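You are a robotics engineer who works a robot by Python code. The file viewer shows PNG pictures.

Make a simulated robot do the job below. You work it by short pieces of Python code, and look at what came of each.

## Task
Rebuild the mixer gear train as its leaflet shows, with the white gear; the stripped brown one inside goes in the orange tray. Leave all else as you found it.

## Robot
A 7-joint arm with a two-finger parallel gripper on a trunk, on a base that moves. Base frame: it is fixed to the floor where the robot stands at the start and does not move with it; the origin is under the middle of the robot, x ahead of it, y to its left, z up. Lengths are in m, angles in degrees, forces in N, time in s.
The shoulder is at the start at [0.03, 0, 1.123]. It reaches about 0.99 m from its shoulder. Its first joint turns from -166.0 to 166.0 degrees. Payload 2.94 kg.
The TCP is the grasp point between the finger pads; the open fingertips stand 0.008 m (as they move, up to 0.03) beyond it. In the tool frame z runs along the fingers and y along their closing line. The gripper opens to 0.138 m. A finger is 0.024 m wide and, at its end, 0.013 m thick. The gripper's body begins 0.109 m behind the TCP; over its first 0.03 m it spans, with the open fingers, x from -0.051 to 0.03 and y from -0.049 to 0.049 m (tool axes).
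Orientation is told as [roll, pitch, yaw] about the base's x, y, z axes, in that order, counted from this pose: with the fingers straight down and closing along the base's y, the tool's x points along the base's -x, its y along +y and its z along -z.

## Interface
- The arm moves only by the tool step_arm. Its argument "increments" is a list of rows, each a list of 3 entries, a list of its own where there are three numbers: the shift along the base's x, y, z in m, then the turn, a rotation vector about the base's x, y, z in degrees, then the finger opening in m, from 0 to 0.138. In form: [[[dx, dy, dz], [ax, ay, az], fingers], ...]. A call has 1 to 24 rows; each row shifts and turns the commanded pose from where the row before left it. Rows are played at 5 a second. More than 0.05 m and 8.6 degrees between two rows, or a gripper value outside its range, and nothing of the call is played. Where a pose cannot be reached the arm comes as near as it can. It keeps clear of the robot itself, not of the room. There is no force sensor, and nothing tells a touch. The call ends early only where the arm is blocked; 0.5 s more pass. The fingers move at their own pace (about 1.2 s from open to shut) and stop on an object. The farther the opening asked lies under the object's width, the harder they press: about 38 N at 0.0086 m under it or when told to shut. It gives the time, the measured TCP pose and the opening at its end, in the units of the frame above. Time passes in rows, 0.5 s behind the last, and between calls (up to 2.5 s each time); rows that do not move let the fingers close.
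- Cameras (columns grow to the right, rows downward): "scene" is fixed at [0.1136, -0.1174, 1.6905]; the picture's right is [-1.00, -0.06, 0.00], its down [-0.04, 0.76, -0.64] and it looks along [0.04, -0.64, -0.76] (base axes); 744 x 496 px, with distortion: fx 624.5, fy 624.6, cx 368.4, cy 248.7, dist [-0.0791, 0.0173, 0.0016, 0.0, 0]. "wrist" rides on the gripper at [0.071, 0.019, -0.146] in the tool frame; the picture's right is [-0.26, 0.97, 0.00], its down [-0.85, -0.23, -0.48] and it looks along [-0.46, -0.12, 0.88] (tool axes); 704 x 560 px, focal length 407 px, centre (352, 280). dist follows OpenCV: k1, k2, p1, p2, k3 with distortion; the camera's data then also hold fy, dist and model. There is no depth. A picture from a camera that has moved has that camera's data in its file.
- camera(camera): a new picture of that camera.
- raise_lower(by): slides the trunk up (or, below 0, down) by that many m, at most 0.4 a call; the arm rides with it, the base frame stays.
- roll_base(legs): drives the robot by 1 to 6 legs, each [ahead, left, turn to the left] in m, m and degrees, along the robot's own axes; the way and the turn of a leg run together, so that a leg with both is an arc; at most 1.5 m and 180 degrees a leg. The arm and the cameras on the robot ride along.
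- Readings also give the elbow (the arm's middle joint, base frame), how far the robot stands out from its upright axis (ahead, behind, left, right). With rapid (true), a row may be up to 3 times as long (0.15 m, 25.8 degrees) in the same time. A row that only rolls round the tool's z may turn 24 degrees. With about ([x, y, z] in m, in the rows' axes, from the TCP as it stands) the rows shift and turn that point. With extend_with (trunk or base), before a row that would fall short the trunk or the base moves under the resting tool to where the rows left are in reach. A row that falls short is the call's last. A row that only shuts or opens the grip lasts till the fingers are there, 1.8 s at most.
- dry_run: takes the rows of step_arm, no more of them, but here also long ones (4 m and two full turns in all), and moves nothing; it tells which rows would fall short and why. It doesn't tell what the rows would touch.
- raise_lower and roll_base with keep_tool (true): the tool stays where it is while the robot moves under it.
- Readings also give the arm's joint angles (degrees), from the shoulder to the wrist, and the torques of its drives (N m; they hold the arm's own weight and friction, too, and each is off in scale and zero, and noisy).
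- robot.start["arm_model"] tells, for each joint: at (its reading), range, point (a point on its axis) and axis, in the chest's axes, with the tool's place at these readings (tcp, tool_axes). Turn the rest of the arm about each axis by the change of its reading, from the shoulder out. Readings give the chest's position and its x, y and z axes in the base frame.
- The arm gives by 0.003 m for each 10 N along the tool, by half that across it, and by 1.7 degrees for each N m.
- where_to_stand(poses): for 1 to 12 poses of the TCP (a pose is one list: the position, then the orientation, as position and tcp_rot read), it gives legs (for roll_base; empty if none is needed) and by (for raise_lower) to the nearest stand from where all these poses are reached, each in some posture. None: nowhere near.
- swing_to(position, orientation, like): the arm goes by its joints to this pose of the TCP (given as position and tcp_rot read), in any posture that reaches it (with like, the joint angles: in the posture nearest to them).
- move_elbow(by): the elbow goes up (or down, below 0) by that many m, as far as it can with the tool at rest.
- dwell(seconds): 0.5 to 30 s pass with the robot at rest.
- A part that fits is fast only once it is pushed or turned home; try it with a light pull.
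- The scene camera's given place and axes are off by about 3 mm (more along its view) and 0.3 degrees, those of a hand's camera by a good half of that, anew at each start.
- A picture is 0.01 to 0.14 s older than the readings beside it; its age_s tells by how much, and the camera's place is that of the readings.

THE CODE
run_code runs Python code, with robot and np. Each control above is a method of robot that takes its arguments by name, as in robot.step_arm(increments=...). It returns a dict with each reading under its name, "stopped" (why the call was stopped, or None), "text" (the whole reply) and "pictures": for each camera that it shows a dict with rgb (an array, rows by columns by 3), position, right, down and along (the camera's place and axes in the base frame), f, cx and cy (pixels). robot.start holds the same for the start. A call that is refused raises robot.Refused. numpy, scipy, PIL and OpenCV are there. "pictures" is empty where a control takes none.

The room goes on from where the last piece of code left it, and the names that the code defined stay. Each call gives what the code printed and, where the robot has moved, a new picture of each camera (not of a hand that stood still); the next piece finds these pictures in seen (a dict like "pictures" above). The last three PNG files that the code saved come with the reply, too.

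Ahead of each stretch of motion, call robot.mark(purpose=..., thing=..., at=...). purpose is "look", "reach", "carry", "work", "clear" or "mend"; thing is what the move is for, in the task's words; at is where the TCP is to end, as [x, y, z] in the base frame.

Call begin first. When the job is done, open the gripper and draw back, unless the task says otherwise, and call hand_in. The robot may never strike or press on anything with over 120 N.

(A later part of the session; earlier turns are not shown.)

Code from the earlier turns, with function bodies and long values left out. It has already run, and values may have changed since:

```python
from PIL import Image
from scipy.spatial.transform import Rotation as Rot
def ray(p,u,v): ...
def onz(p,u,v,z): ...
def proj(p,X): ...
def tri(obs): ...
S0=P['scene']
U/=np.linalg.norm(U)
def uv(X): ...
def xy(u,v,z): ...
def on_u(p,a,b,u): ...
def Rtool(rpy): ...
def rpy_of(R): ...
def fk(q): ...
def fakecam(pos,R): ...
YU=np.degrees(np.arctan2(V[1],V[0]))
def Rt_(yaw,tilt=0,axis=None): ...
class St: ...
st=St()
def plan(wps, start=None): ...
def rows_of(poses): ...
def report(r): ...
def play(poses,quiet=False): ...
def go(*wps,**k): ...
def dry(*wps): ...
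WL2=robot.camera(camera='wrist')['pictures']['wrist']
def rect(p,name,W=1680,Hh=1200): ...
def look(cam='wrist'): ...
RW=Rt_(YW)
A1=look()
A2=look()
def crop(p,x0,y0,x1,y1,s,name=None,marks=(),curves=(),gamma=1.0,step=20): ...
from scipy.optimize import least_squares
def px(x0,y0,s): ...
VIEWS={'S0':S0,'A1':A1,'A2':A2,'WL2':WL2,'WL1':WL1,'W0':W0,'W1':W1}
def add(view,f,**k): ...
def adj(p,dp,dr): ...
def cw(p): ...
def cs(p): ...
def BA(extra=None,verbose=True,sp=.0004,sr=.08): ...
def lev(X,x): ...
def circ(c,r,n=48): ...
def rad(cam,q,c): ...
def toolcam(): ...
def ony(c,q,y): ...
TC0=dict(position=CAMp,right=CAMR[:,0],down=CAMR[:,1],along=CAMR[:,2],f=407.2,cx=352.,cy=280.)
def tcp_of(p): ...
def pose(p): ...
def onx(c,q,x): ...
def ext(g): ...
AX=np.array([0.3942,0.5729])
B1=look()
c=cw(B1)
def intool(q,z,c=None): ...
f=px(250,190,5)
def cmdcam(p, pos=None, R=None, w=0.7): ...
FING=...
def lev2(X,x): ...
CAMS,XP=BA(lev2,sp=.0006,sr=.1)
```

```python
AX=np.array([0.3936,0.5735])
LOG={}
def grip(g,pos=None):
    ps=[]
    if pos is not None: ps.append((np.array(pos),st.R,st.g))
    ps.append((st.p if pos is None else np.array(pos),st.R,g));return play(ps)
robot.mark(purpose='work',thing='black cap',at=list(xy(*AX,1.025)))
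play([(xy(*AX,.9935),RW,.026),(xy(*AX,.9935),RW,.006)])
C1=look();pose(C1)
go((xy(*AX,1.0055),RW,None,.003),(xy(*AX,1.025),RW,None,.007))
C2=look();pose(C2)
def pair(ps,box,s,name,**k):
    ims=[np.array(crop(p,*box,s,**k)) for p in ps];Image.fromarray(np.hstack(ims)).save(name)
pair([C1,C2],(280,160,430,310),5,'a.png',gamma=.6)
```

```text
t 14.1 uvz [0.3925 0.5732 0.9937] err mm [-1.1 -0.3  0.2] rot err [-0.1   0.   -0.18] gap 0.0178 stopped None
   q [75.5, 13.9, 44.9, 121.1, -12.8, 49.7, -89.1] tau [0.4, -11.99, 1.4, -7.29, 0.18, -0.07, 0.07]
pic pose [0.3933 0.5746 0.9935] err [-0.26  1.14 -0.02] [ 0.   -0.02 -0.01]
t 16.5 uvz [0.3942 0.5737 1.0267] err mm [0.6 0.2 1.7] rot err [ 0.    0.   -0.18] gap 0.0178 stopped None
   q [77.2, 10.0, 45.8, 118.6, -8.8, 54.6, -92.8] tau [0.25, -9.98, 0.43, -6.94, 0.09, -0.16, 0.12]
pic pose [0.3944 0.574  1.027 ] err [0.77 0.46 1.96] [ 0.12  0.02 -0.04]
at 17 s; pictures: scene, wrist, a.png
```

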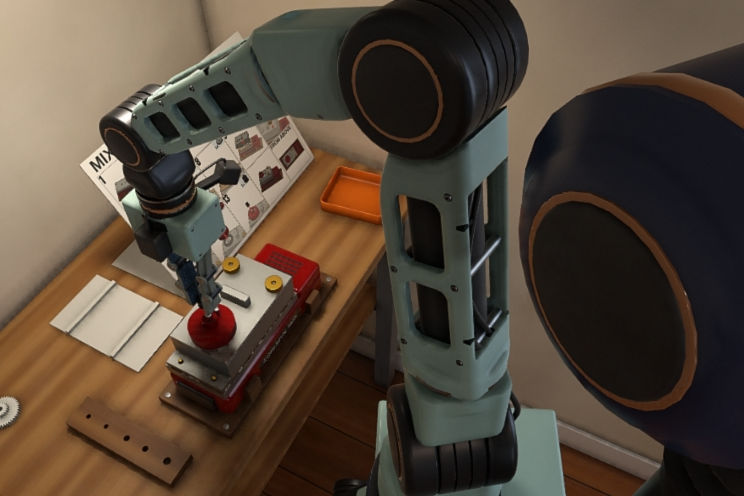

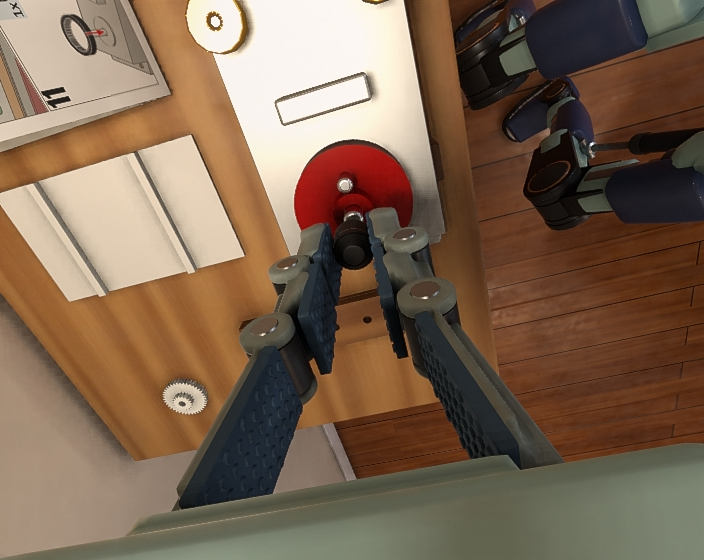

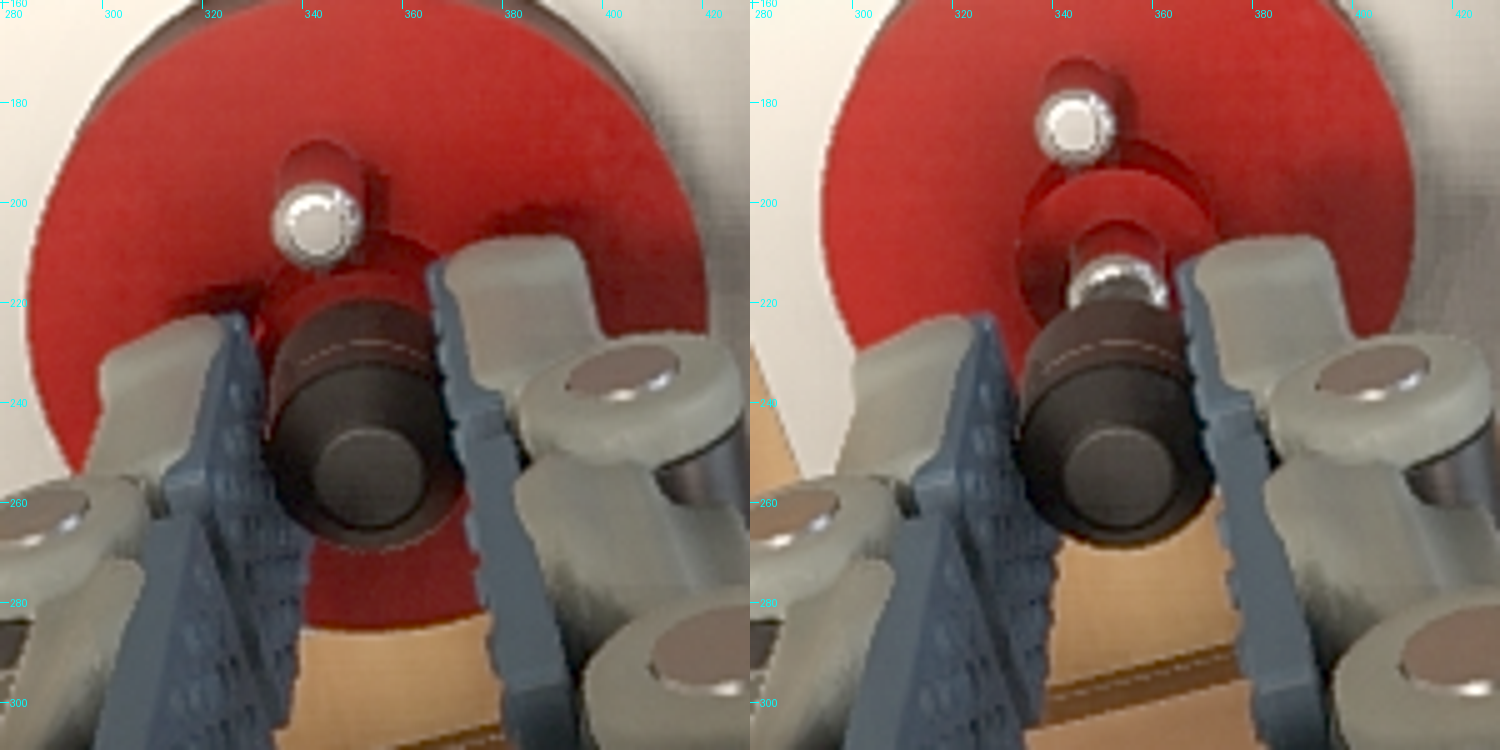

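```python
def zline(c,q,xy0):
    o,r=ray(c,*q);t=((xy0[:2]-o[:2])@r[:2])/(r[:2]@r[:2]);return o+t*r
c=CAMS['A2'];f=px(230,180,6);T=onz(c,*f(1130,543),.8188);print('rack bottom',uv(T),uv(zline(c,f(1113,503),T)))
c=CAMS['A1'];f=px(290,220,6);T=onz(c,*f(1270,436),.8188);print('rack bottom',uv(T),uv(zline(c,f(1259,388),T)))
c=CAMS['B1'];f=px(0,130,4);print('mat bottom',uv(zline(c,f(713,47),XP['mNp'])))
print('table corners',uv(onz(CAMS['A2'],490,368,.805)),uv(onz(CAMS['A2'],148,441,.805)),uv(onz(CAMS['A1'],499.5,411.5,.805)))
print('ribs',[uv(onz(CAMS['B1'],*px(0,130,4)(*q),.813)) for q in [(702,645),(732,637),(322,741),(350,734),(456,131)]],uv(tri([(CAMS['B1'],*px(0,130,4)(702,645)),(CAMS['A1'],*px(290,220,6)(889,368))])[0]))
def pnp(p,obs,prior=(.001,.15)):
    # refine a wrist picture's pose on known points
    b=cw(p);X=np.array([XP[n] if isinstance(n,str) else n for n,q in obs]);q=np.array([q for n,q in obs])
    s=least_squares(lambda x:np.r_[((proj(adj(b,x[:3],x[3:]),X)-q)/.4).ravel(),x[:3]/prior[0],x[3:]/np.radians(prior[1])],np.zeros(6),x_scale=.001)
    return adj(b,s.x[:3],s.x[3:]),s.fun[:-6]*.4
c=cw(cmdcam(C2))
c,e=pnp(cmdcam(C2),[('pin',px(280,160,5)(1076-750,126))]);print(e)
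crop(C2,300,150,410,250,10,'a.png',gamma=.6,curves=[proj(c,circ(xy(*AX,.9615),.011)),proj(c,circ(xy(*AX,.9615),.005)),proj(c,circ(xy(*AX,.972),.005)),proj(c,circ(xy(*AX,.9495),.0335,100))])
```

```text
rack bottom [0.2548 0.5388 0.8188] [0.2548 0.5396 0.8021]
rack bottom [0.2525 0.7371 0.8188] [0.2524 0.7369 0.8043]
mat bottom [0.4459 0.7032 0.8038]
table corners [0.0849 0.4756 0.805 ] [0.0776 0.9621 0.805 ] [0.078 0.964 0.805]
ribs [array([0.3255, 0.763 , 0.813 ]), array([0.3256, 0.7553, 0.813 ]), array([0.325 , 0.8638, 0.813 ]), array([0.3251, 0.8561, 0.813 ]), array([0.4452, 0.7555, 0.813 ])] [0.3277 0.7593 0.8184]
[-0.003 -0.005]
at 17 s; pictures: a.png
```

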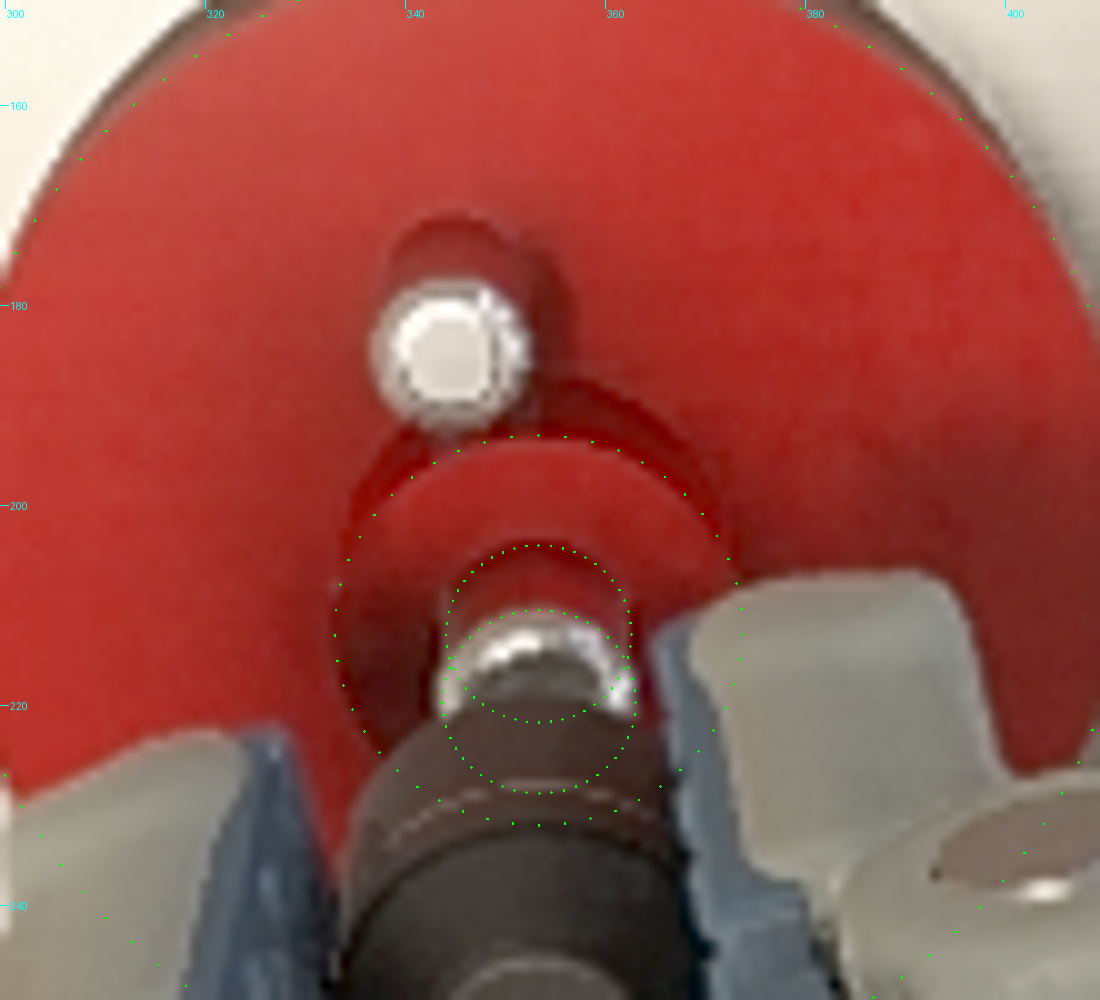

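```python
ZT=0.804
def flow(vias,R=None,g=None,rad=.05,v0=.018,v1=.006,vmax=.046,acc=.011,rspan=(0,1),gspan=(0,1),start=None):
    # smooth path through vias (uvz), corners rounded; R and g change over the given spans of the way
    p0,Ra,ga=start or (st.p,st.R,st.g)
    Pn=[np.array(p0)]+[xy(*v) for v in vias];D=[Pn[0]]
    for i in range(1,len(Pn)-1):
        a,b,c=Pn[i-1:i+2];la,lc=np.linalg.norm(a-b),np.linalg.norm(c-b)
        rr=rad[i-1] if np.ndim(rad) else rad
        ra=min(rr,la*(.95 if i==1 else .5));rc=min(rr,lc*(.95 if i==len(Pn)-2 else .5))
        A=b+(a-b)/la*ra;C=b+(c-b)/lc*rc
        D+=[(1-t)**2*A+2*t*(1-t)*b+t*t*C for t in np.linspace(0,1,20)]
    D.append(Pn[-1]);D=np.array(D);s=np.r_[0,np.cumsum(np.linalg.norm(np.diff(D,axis=0),axis=1))];L=s[-1]
    Rb=Ra if R is None else R;gb=ga if g is None else g
    rv=Rot.from_matrix(Rb@Ra.T).as_rotvec();ang=np.degrees(np.linalg.norm(rv))
    ss=np.linspace(0,L,600);v=np.minimum(vmax,np.minimum(np.sqrt(v0**2+2*acc*ss),np.sqrt(v1**2+2*acc*.7*(L-ss))))
    if ang>1:
        m=(ss>=rspan[0]*L-1e-9)&(ss<=rspan[1]*L+1e-9);v[m]=np.minimum(v[m],8.0/ang*L*(rspan[1]-rspan[0]))
    tt=np.r_[0,np.cumsum(np.diff(ss)/(.5*(v[1:]+v[:-1])))];n=int(np.ceil(tt[-1]));out=[]
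    for k in range(1,n+1):
        x=np.interp(tt[-1]*k/n,tt,ss);p=np.array([np.interp(x,s,D[:,j]) for j in range(3)])
        fr=np.clip((x/L-rspan[0])/(rspan[1]-rspan[0]),0,1);fg=np.clip((x/L-gspan[0])/(gspan[1]-gspan[0]),0,1)
        out.append((p,Rot.from_rotvec(rv*fr).as_matrix()@Ra,ga+(gb-ga)*fg))
    return out
def then(ps,*wps): return ps+plan(wps,start=ps[-1])
def show(ps):
    for p,R,g in ps: print(np.round(uv(p),4),np.round(rpy_of(R),1),round(g,4))
SP={'cap':(0.29,0.685,0.8355)}
ps=flow([(.37,.60,1.03),(.29,.685,1.0),(.29,.685,.841)],rad=.06)
ps=then(ps,(xy(*SP['cap']),None,None,.003))
print(len(ps),robot.dry_run(increments=rows_of(ps))['text'])
robot.mark(purpose='carry',thing='black cap',at=list(xy(*SP['cap'])))
play(ps)
C3=look();pose(C3)
pair([C2,C3],(280,160,430,310),5,'a.png',gamma=.6)
```

```text
12 every row is in reach
t 19.4 uvz [0.2914 0.6855 0.838 ] err mm [1.4 0.5 2.5] rot err [ 0.    0.   -0.28] gap 0.0178 stopped None
   q [44.8, 45.1, 31.9, 104.6, -35.2, 40.5, -59.0] tau [0.17, -19.95, 2.67, -4.81, 0.02, -0.18, 0.08]
pic pose [0.2895 0.6856 0.8371] err [-0.49  0.62  1.57] [ 0.16  0.01 -0.06]
at 19 s; pictures: scene, wrist, a.png
```

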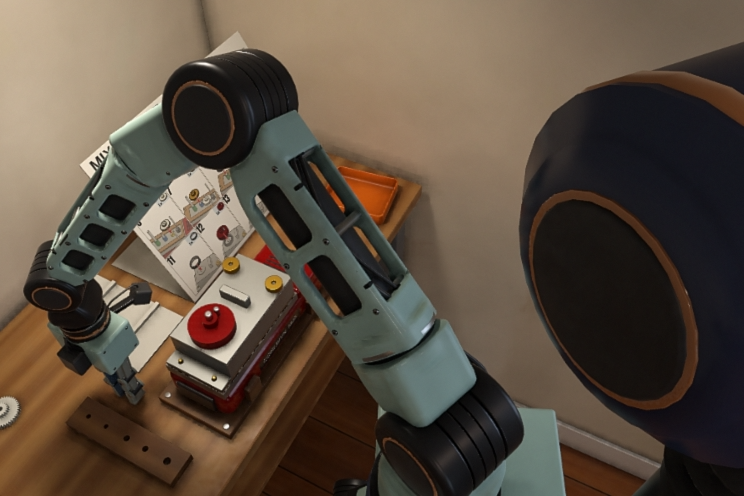

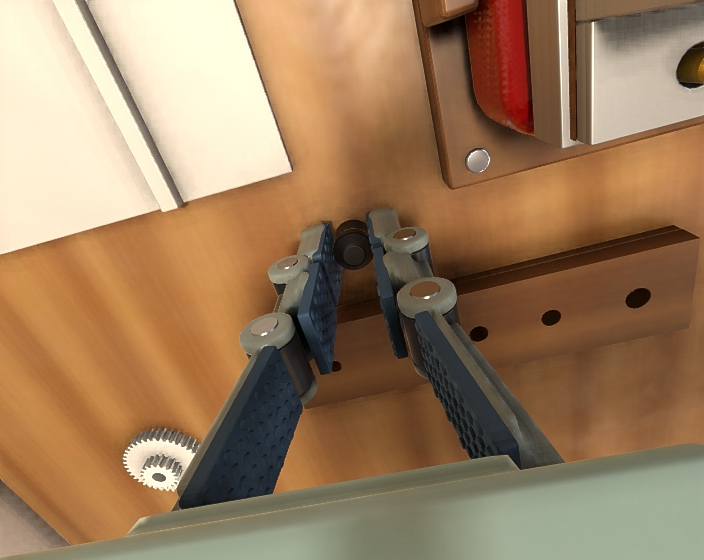

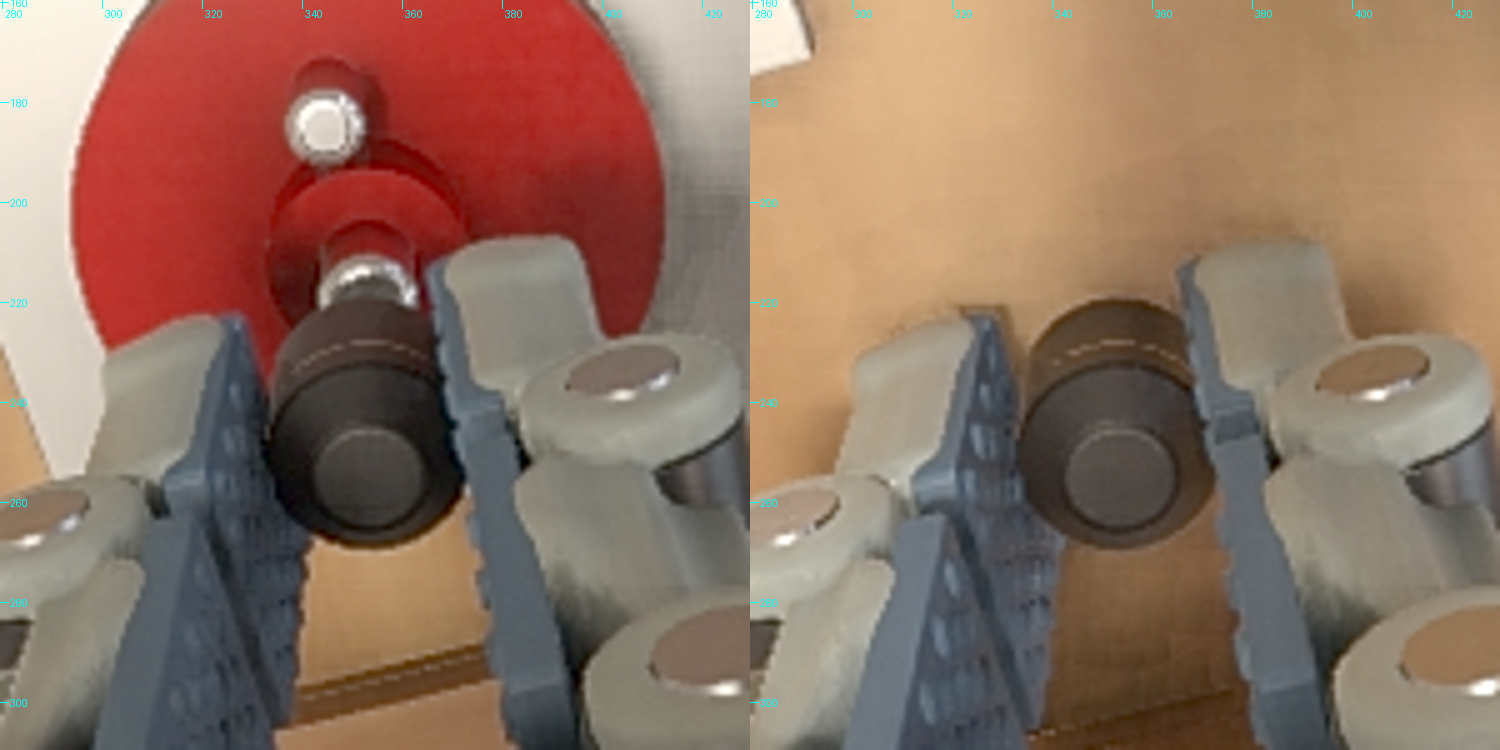

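```python
crop(C3,260,0,704,330,4,'a.png',gamma=.8)
crop(C3,100,150,360,520,4,'b.png',gamma=.8)
```

```text
at 19 s; pictures: a.png, b.png
```

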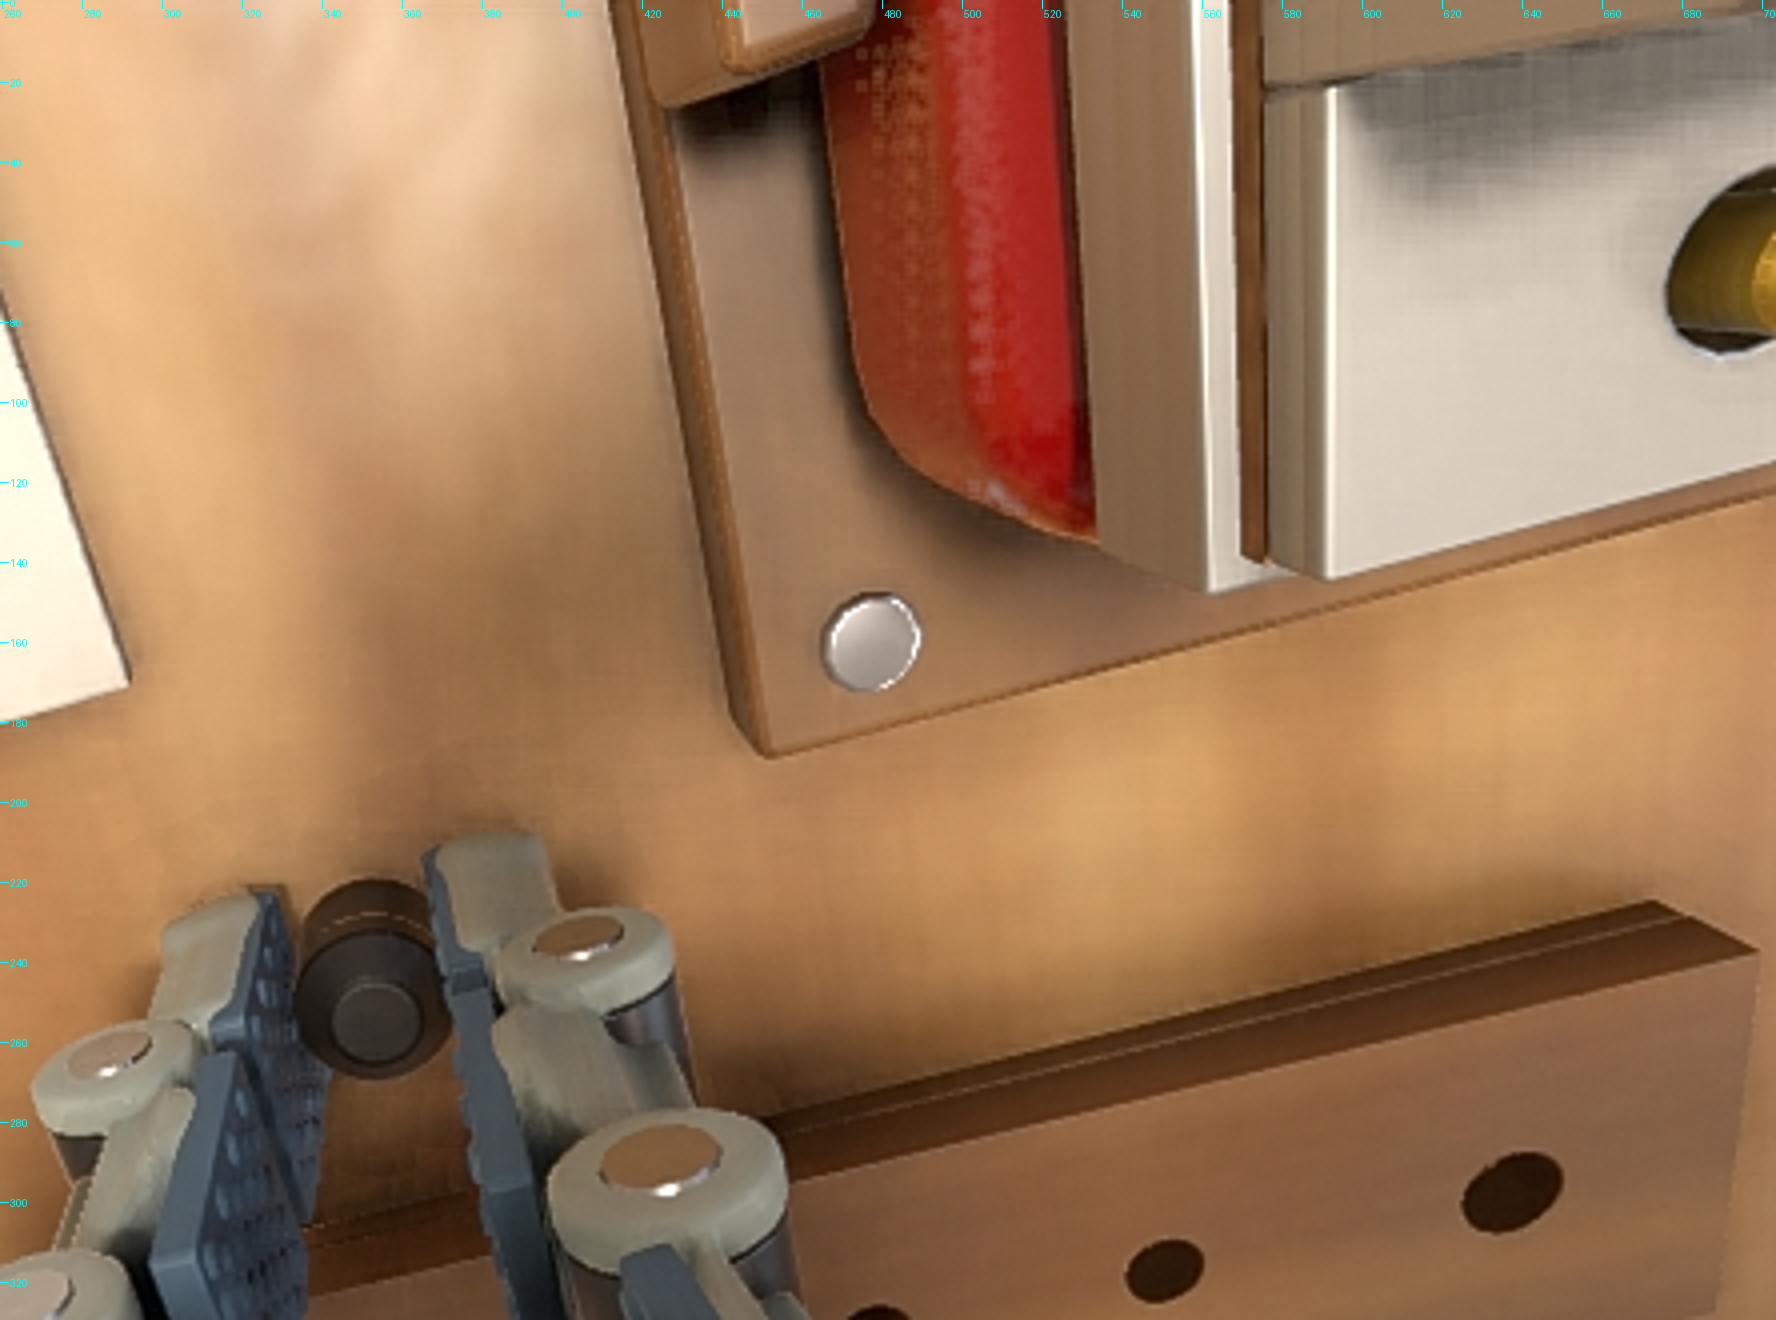

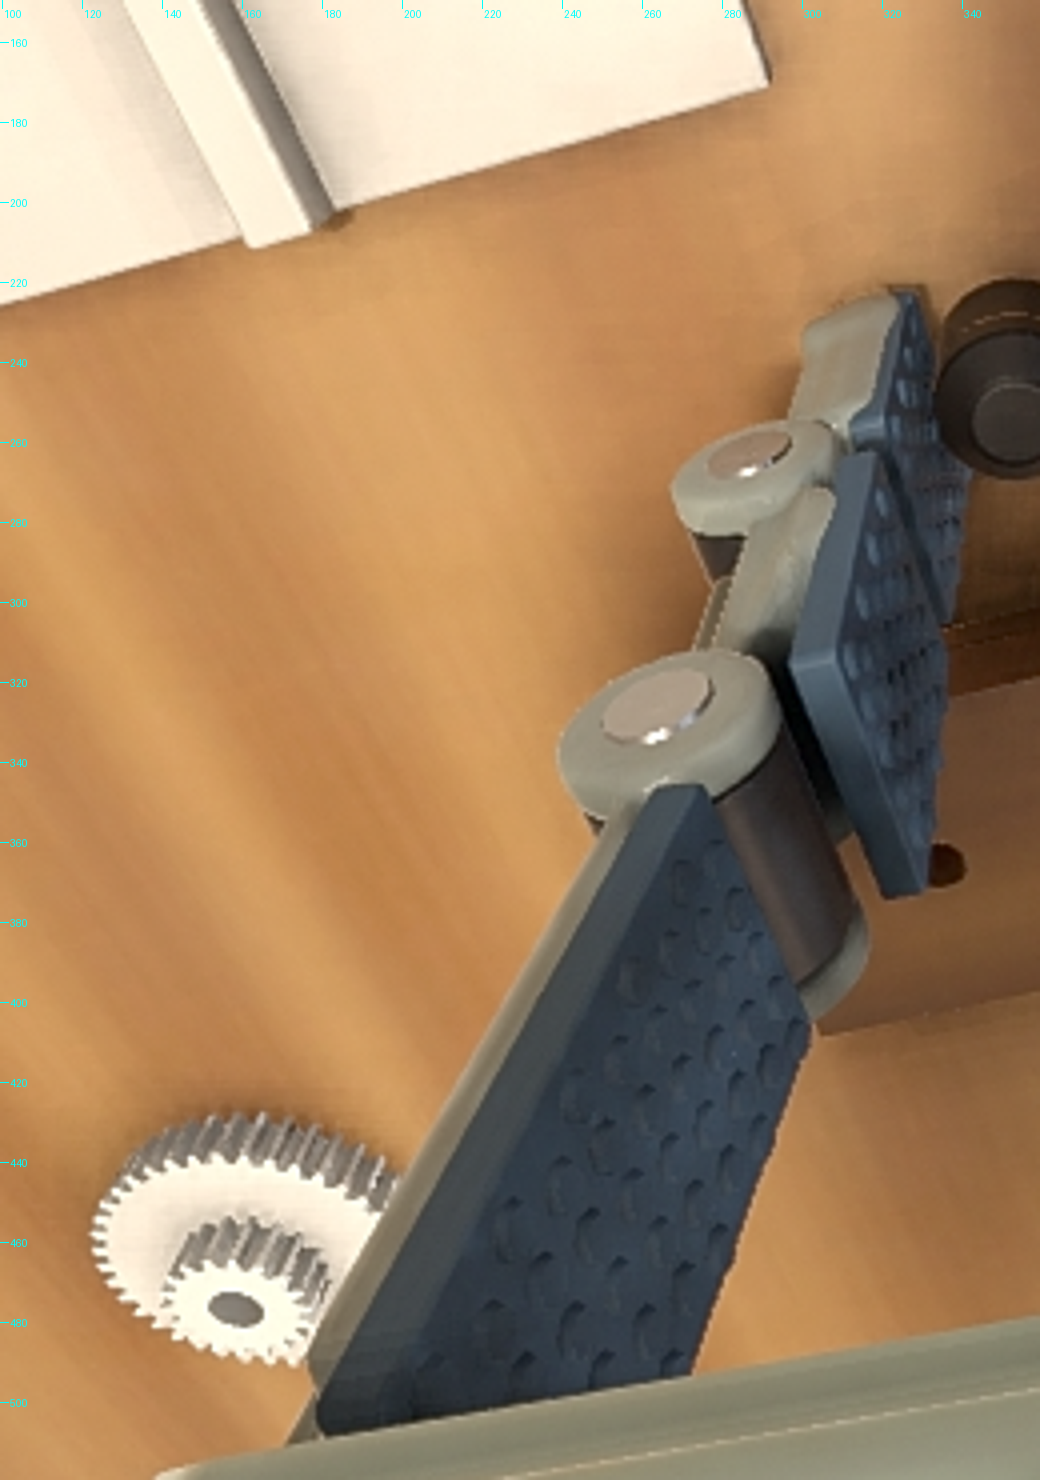

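```python
VIEWS['C3']=cmdcam(C3,w=.5)
add('C3',px(260,0,4),mNm=(128,685),rk5=(1513,1192),rk4=(1165,1270),fFm=(1327,579),sFm=(872,641),rkT=(1758,951),rkB=(1653,900))
add('C3',px(100,150,4),wg=(235,1308),rk1=(942,865),rib=(248,248))
add('A2',px(230,180,6),rkT=(1130,543),rkB=(1113,503))
add('B1',px(0,130,4),rib=(702,645));add('A1',px(290,220,6),rib=(889,368))
add('S0',px(150,230,6),sFm=(107,989))
def lev3(X,x): return lev2(X,x)+list((X['rkT']-X['rkB'])[:2]/.0001)+[(X['rkT'][2]-X['rk5'][2])/.0002,(X['sFm'][2]-X['sNm'][2])/.0002]
CAMS,XP=BA(lev3,sp=.0007,sr=.1)
def tcp_cal(c):
    T=cw(TC0);Ct=np.stack([T['right'],T['down'],T['along']],1);C=np.stack([c['right'],c['down'],c['along']],1)
    R=C@Ct.T;return c['position']-R@T['position'],R
for v in ('A2','B1','C3'):
    t,R=tcp_cal(CAMS[v]);print(v,uv(t),rpy_of(R))
```

```text
wrist [-0.2328  0.6732  0.3501] [-0.1141  0.0554 -0.2698] +- [0.321  0.6853 0.9578] [0.0894 0.0887 0.0914]
scene [-0.8749 -1.0966 -0.6058] [ 0.0357  0.0321 -0.3462] cost 38.830491299996545 126
A1 [ 0.6665 -0.196  -0.1361] [ 0.0554  0.0662 -0.0537]
A2 [-0.178   0.4243 -0.0505] [0.029  0.1276 0.0237]
B1 [-0.0362 -0.686   0.2942] [-0.0677 -0.0771  0.0057]
C3 [-0.1782  0.1257 -0.3182] [ 0.0009 -0.0381  0.0119]
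W0 [-0.0395 -0.0424  0.0784] [ 0.018  -0.0109 -0.008 ]
WL2 [-0.1966  0.1128  0.0152] [-0.0444 -0.0431  0.0064]
nutF [0.4961 0.6128 0.9482] [('A2', [-0.0, -0.0]), ('A1', [-0.2, 0.3]), ('WL2', [0.0, -0.1]), ('S0', [0.2, 0.1]), ('B1', [0.1, -0.0])]
hFp [0.4561 0.5966 0.9523] [('A2', [-0.4, 0.2]), ('A1', [-0.1, -0.2]), ('B1', [0.2, 0.0])]
hNp [0.4565 0.5505 0.9523] [('A2', [0.1, -0.2]), ('A1', [-0.1, 0.0]), ('B1', [-0.0, 0.2])]
hNm [0.4453 0.5504 0.9522] [('A2', [0.2, -0.0]), ('A1', [0.2, 0.6]), ('B1', [0.0, -0.3])]
hFm [0.4451 0.5963 0.9523] [('A2', [-0.2, -0.1]), ('A1', [0.5, -0.5]), ('B1', [-0.3, 0.1])]
pin [0.4103 0.5735 0.9639] [('A2', [-0.1, -0.1]), ('S0', [-0.0, 0.0]), ('B1', [0.1, 0.1])]
cap [0.3934 0.5733 0.9822] [('A2', [0.2, 0.4]), ('S0', [-0.6, -0.3]), ('B1', [-0.0, -0.4])]
cFm [0.3558 0.6226 0.9328] [('A2', [-0.0, 0.1]), ('S0', [0.1, -0.1])]
fFm [0.3322 0.6226 0.8946] [('A2', [0.0, -0.2]), ('S0', [-0.4, -0.2]), ('C3', [0.0, 0.0])]
mNp [0.4454 0.7033 0.8064] [('A2', [-0.2, 0.0]), ('A1', [0.1, 0.2]), ('S0', [1.2, 0.2]), ('B1', [-0.0, 0.1])]
nutN [0.4966 0.5349 0.9482] [('A1', [-0.0, 0.0]), ('S0', [0.1, 0.1])]
cFp [0.5276 0.6238 0.9328] [('A1', [0.1, -0.1]), ('WL2', [-0.1, 0.1]), ('S0', [-0.0, 0.1])]
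cNm [0.3568 0.5231 0.9328] [('A1', [-0.0, 0.1]), ('S0', [0.2, 0.0])]
fNm [0.3331 0.5236 0.8947] [('A1', [-0.1, -0.3]), ('S0', [-0.6, 0.1])]
sNm [0.3138 0.5178 0.8187] [('A1', [-0.0, 0.1]), ('S0', [0.2, 0.1]), ('W0', [-0.1, -0.1])]
mNm [0.3264 0.7032 0.8064] [('A1', [0.1, -0.1]), ('S0', [-0.5, -0.1]), ('B1', [0.0, 0.2]), ('C3', [0.0, -0.1])]
rk5 [0.2299 0.5631 0.8182] [('A1', [1.4, -1.3]), ('S0', [0.0, -0.3]), ('A2', [-0.2, 0.1]), ('B1', [-0.3, 0.1]), ('C3', [-0.3, -0.1])]
rk4 [0.229  0.6027 0.8181] [('A1', [-0.8, 0.2]), ('S0', [0.3, -0.1]), ('A2', [0.3, 0.2]), ('B1', [0.0, 0.2]), ('C3', [0.1, 0.1])]
mFm [0.3252 0.9023 0.8064] [('WL2', [-0.1, 0.1]), ('S0', [-0.3, 0.0]), ('A2', [0.4, -0.1]), ('A1', [-0.1, -0.2]), ('B1', [-0.2, 0.1])]
sNp [0.6241 0.5202 0.8187] [('S0', [0.1, -0.0]), ('W0', [0.0, 0.1])]
mFp [0.4443 0.9033 0.8064] [('S0', [-0.1, 0.0]), ('A2', [0.0, -0.2]), ('A1', [0.2, 0.2])]
rk3 [0.2286 0.6378 0.8182] [('S0', [0.1, 0.0]), ('A2', [0.1, -0.0]), ('B1', [-0.1, 0.0])]
rk2 [0.2278 0.6779 0.8182] [('S0', [0.1, 0.1]), ('A2', [-0.1, 0.0])]
rk1 [0.2272 0.7124 0.8182] [('S0', [0.3, 0.2]), ('A2', [0.4, -0.0]), ('A1', [0.0, 0.1]), ('C3', [-0.3, 0.0])]
wg [0.1698 0.8447 0.8179] [('A1', [-0.3, 0.2]), ('S0', [-0.1, -0.1]), ('B1', [0.1, -0.3]), ('C3', [0.1, 0.1])]
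sFm [0.3136 0.6282 0.8187] [('C3', [0.0, 0.0]), ('S0', [0.1, -0.1])]
rkT [0.2548 0.539  0.8181] [('C3', [0.0, 0.4]), ('A2', [-0.6, 0.0])]
rkB [0.2548 0.5391 0.8017] [('C3', [0.2, -0.3]), ('A2', [0.1, -0.0])]
rib [0.3261 0.7615 0.8146] [('C3', [0.1, -0.0]), ('B1', [0.1, 0.1]), ('A1', [-0.3, 0.1])]
A2 [0.3948 0.5739 1.0604] [ 0.177   0.0043 66.2257]
B1 [0.3947 0.5726 0.9932] [-0.1233 -0.0103 66.1445]
C3 [0.2899 0.6856 0.8366] [-0.1089  0.0021 66.1186]
at 19 s; pictures: none, as the robot has not moved
```

```python
ZT=0.8022
AX=np.array([0.3935,0.5734])
c=CAMS['A1']
crop(A1,450,110,600,240,8,'a.png',gamma=.7,curves=[proj(c,circ(xy(*AX,.949),.0335,100)),proj(c,circ(xy(*AX,.9345),.0335,100))])
c=CAMS['S0']
crop(S0,180,295,245,360,14,'b.png',gamma=.7,curves=[proj(c,circ(xy(*AX,.949),.0335,60)),proj(c,circ(xy(*AX,.9345),.0335,60))])
```

```text
at 19 s; pictures: a.png, b.png
```

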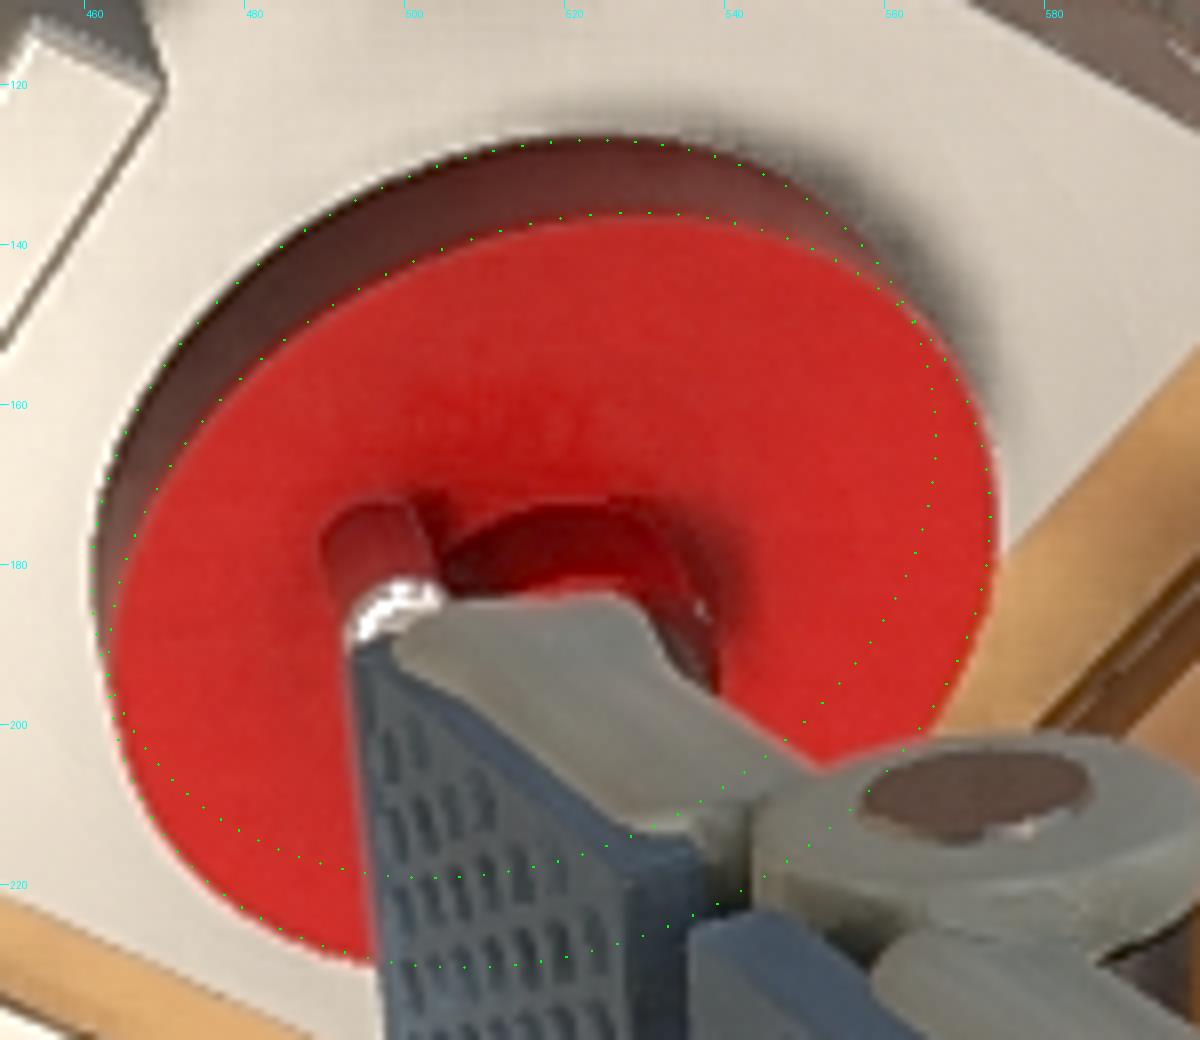

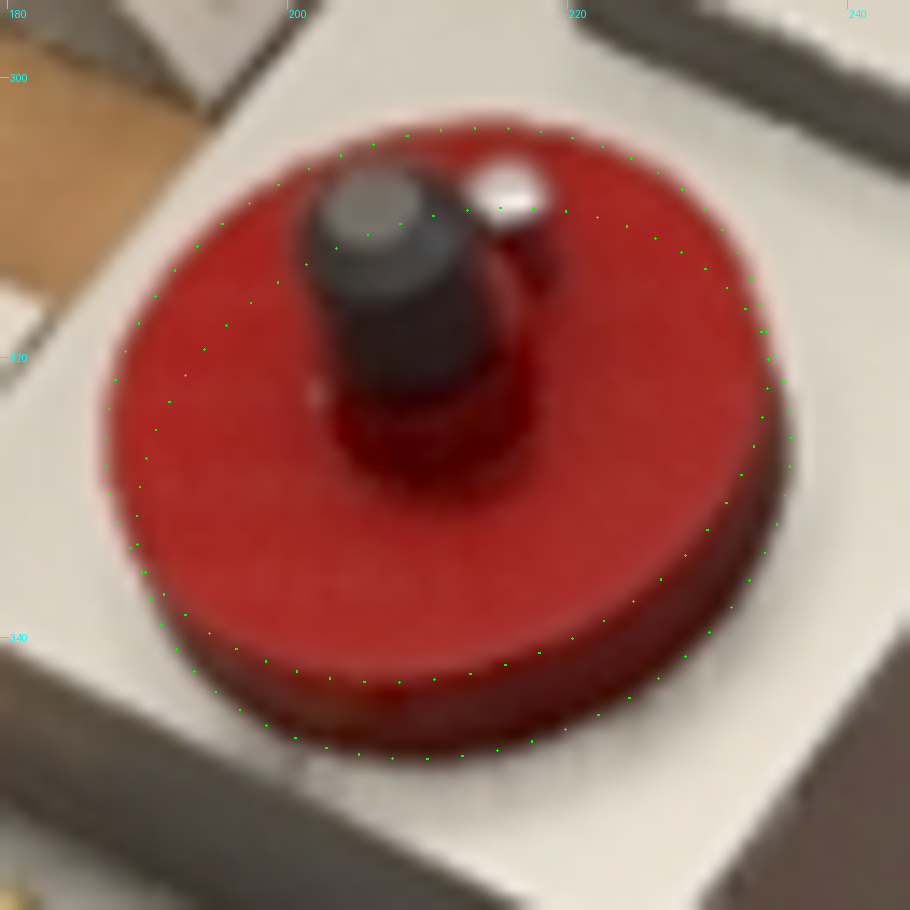

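```python
SP['cap']=(0.29,0.685,0.8326)
robot.mark(purpose='carry',thing='black cap',at=list(xy(*SP['cap'])))
play([(xy(*SP['cap']),RW,st.g)])
C4=look();pose(C4)
robot.mark(purpose='clear',thing='black cap',at=list(xy(.29,.685,.87)))
play([(st.p,RW,.034)])
C5=look()
pair([C4,C5],(280,160,430,310),5,'a.png',gamma=.6)
robot.mark(purpose='reach',thing='red wheel',at=list(xy(*AX,.963)))
ps=flow([(.29,.685,1.035),(*AX,1.035),(*AX,.963)],g=.084,gspan=(.2,.7),rad=.055)
print(len(ps));play(ps)
D1=look();pose(D1)
T=cw(TC0)
def tcirc(x,y,z,r,n=72):
    t=np.linspace(0,2*np.pi,n,endpoint=False);return proj(cw(TC0),np.c_[x+r*np.cos(t),y+r*np.sin(t),np.full(n,z)])
crop(D1,230,150,480,360,5,'b.png',gamma=.7,curves=[tcirc(0,0,.963-.9495,.0336),tcirc(0,0,.963-.9614,.011),tcirc(0,0,.963-.974,.0037)])
```

```text
t 19.9 uvz [0.291  0.6858 0.8349] err mm [1.  0.8 2.3] rot err [ 0.    0.   -0.18] gap 0.0178 stopped None
   q [44.6, 45.4, 31.6, 104.6, -35.4, 40.2, -58.8] tau [0.34, -19.13, 2.76, -5.05, 0.07, -0.19, 0.11]
pic pose [0.2894 0.6856 0.8347] err [-0.64  0.57  2.08] [0.05 0.05 0.01]
t 20.4 uvz [0.291  0.6858 0.8349] err mm [1.  0.8 2.3] rot err [ 0.    0.   -0.18] gap 0.0335 stopped None
   q [44.6, 45.4, 31.6, 104.6, -35.4, 40.2, -58.8] tau [0.52, -19.22, 2.78, -5.27, 0.15, -0.06, 0.08]
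12
t 23.3 uvz [0.393  0.5744 0.9638] err mm [-0.5  1.   0.8] rot err [ 0.    0.   -0.08] gap 0.084 stopped None
   q [72.9, 17.7, 42.9, 122.8, -16.9, 45.2, -85.5] tau [0.98, -11.76, 1.27, -5.91, 0.06, -0.18, 0.05]
pic pose [0.3915 0.5734 0.9638] err [-2.01 -0.02  0.81] [ 0.12 -0.03  0.17]
at 23 s; pictures: scene, wrist, a.png, b.png
```

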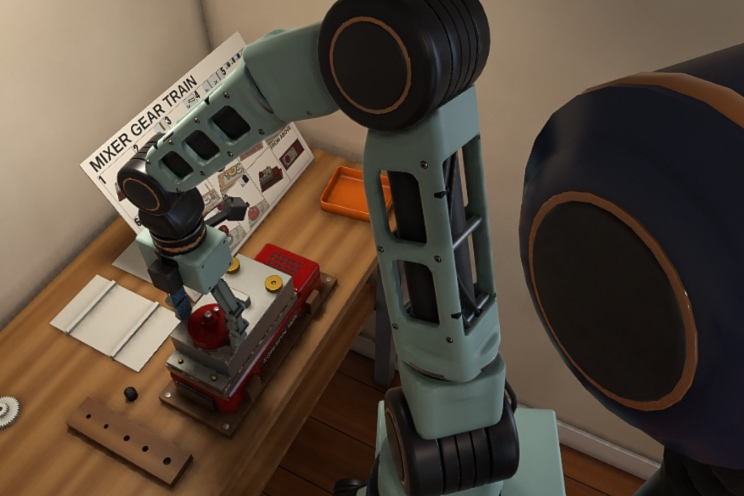

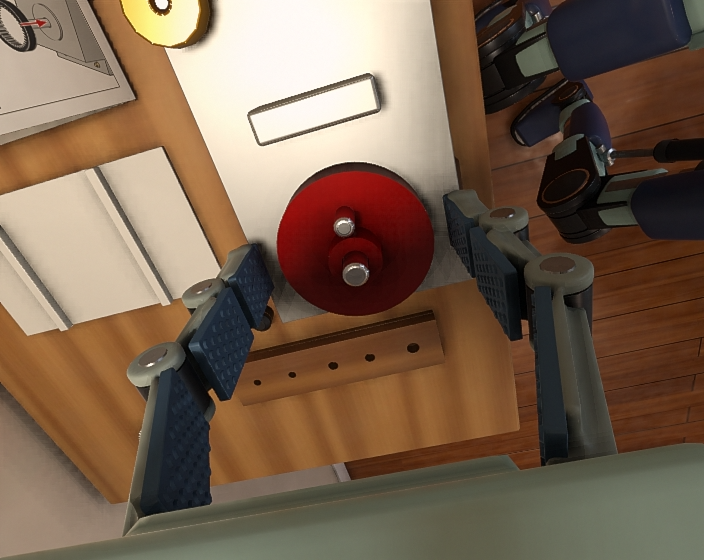

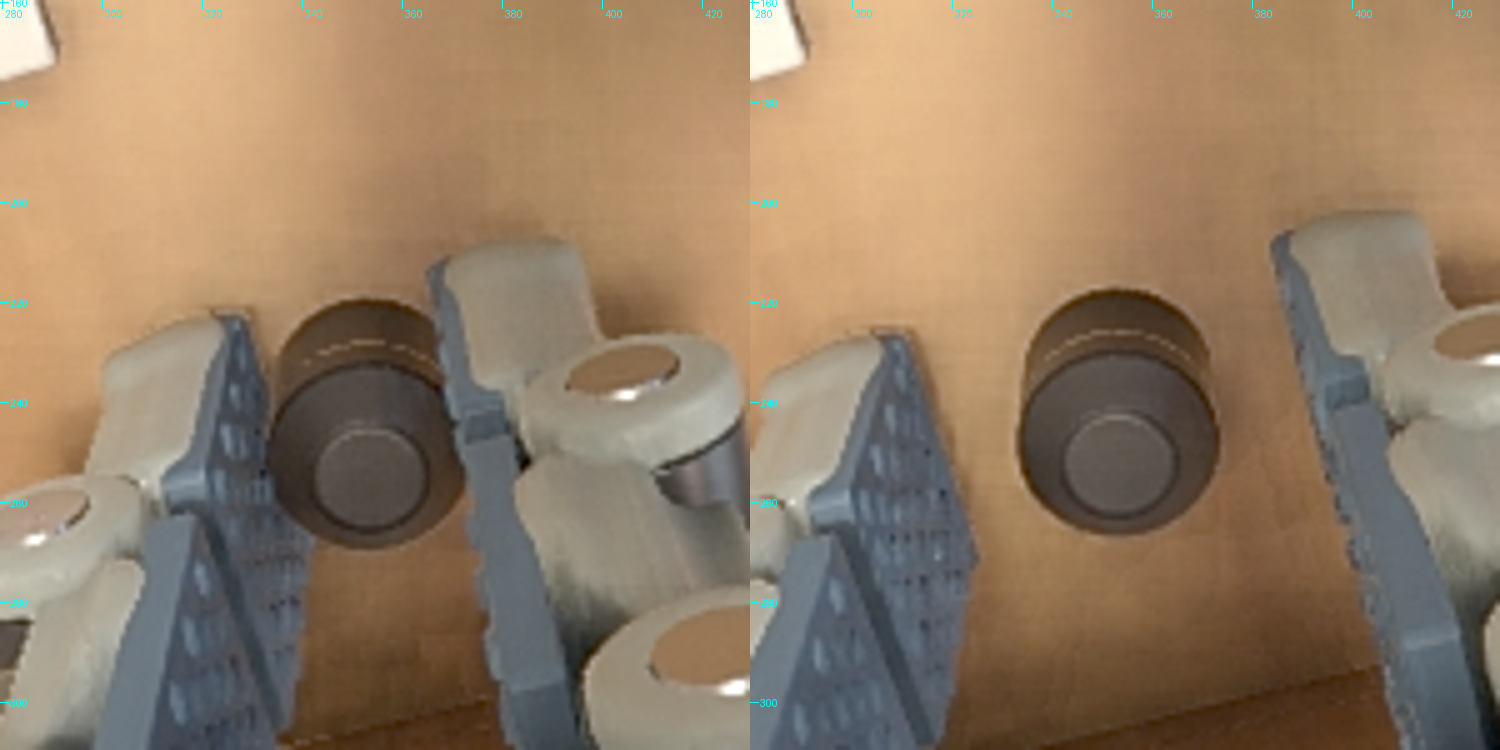

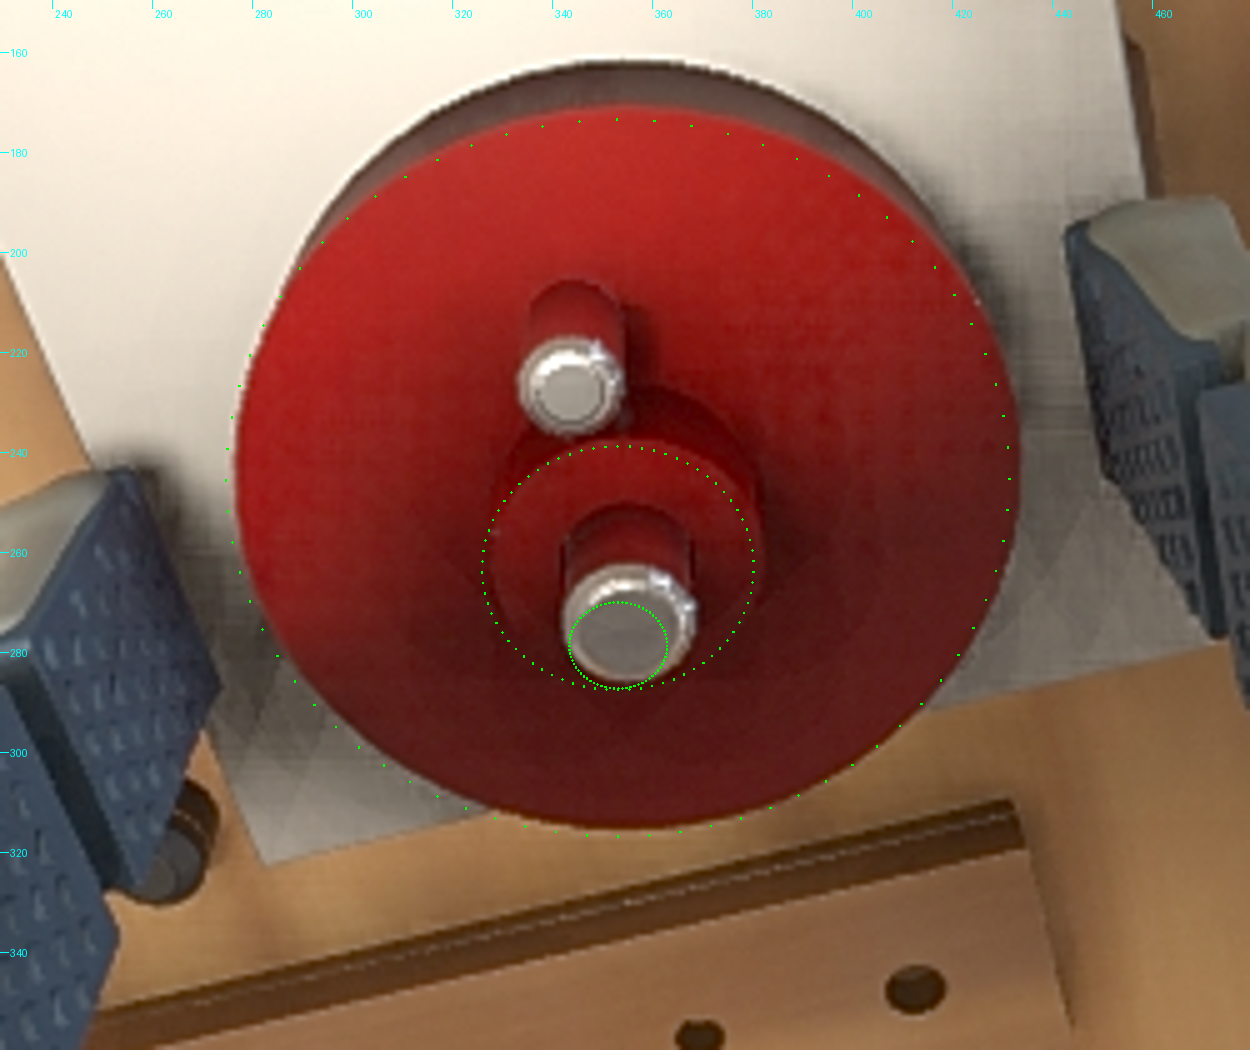

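```python
robot.mark(purpose='work',thing='red wheel',at=list(xy(.3937,.5729,1.015)))
pw=xy(.3937,.5729,.9625)
play([(pw,RW,.074),(pw,RW,.056)])
D2=look();pose(D2)
go((pw+[0,0,.012],RW,None,.003),(pw+[0,0,.053],RW,None,.009))
D3=look();pose(D3)
pair([D2,D3],(260,140,450,330),4,'a.png',gamma=.7)
```

```text
t 24.3 uvz [0.3941 0.5736 0.965 ] err mm [0.4 0.7 2.5] rot err [ 0.    0.   -0.08] gap 0.0656 stopped None
   q [73.1, 17.5, 42.9, 123.0, -16.8, 45.1, -85.7] tau [0.68, -11.83, 1.3, -6.14, 0.16, -0.06, 0.06]
pic pose [0.3935 0.5733 0.9639] err [-0.24  0.37  1.36] [0.16 0.   0.18]
t 26.5 uvz [0.3933 0.5733 1.0176] err mm [-0.4  0.4  2.1] rot err [ 0.    0.   -0.08] gap 0.0656 stopped None
   q [76.4, 11.1, 45.2, 119.5, -9.8, 52.9, -91.9] tau [0.25, -10.15, 0.6, -7.33, 0.04, 0.04, 0.12]
pic pose [0.3933 0.5741 1.0169] err [-0.43  1.22  1.39] [ 0.17 -0.13  0.02]
at 27 s; pictures: scene, wrist, a.png
```

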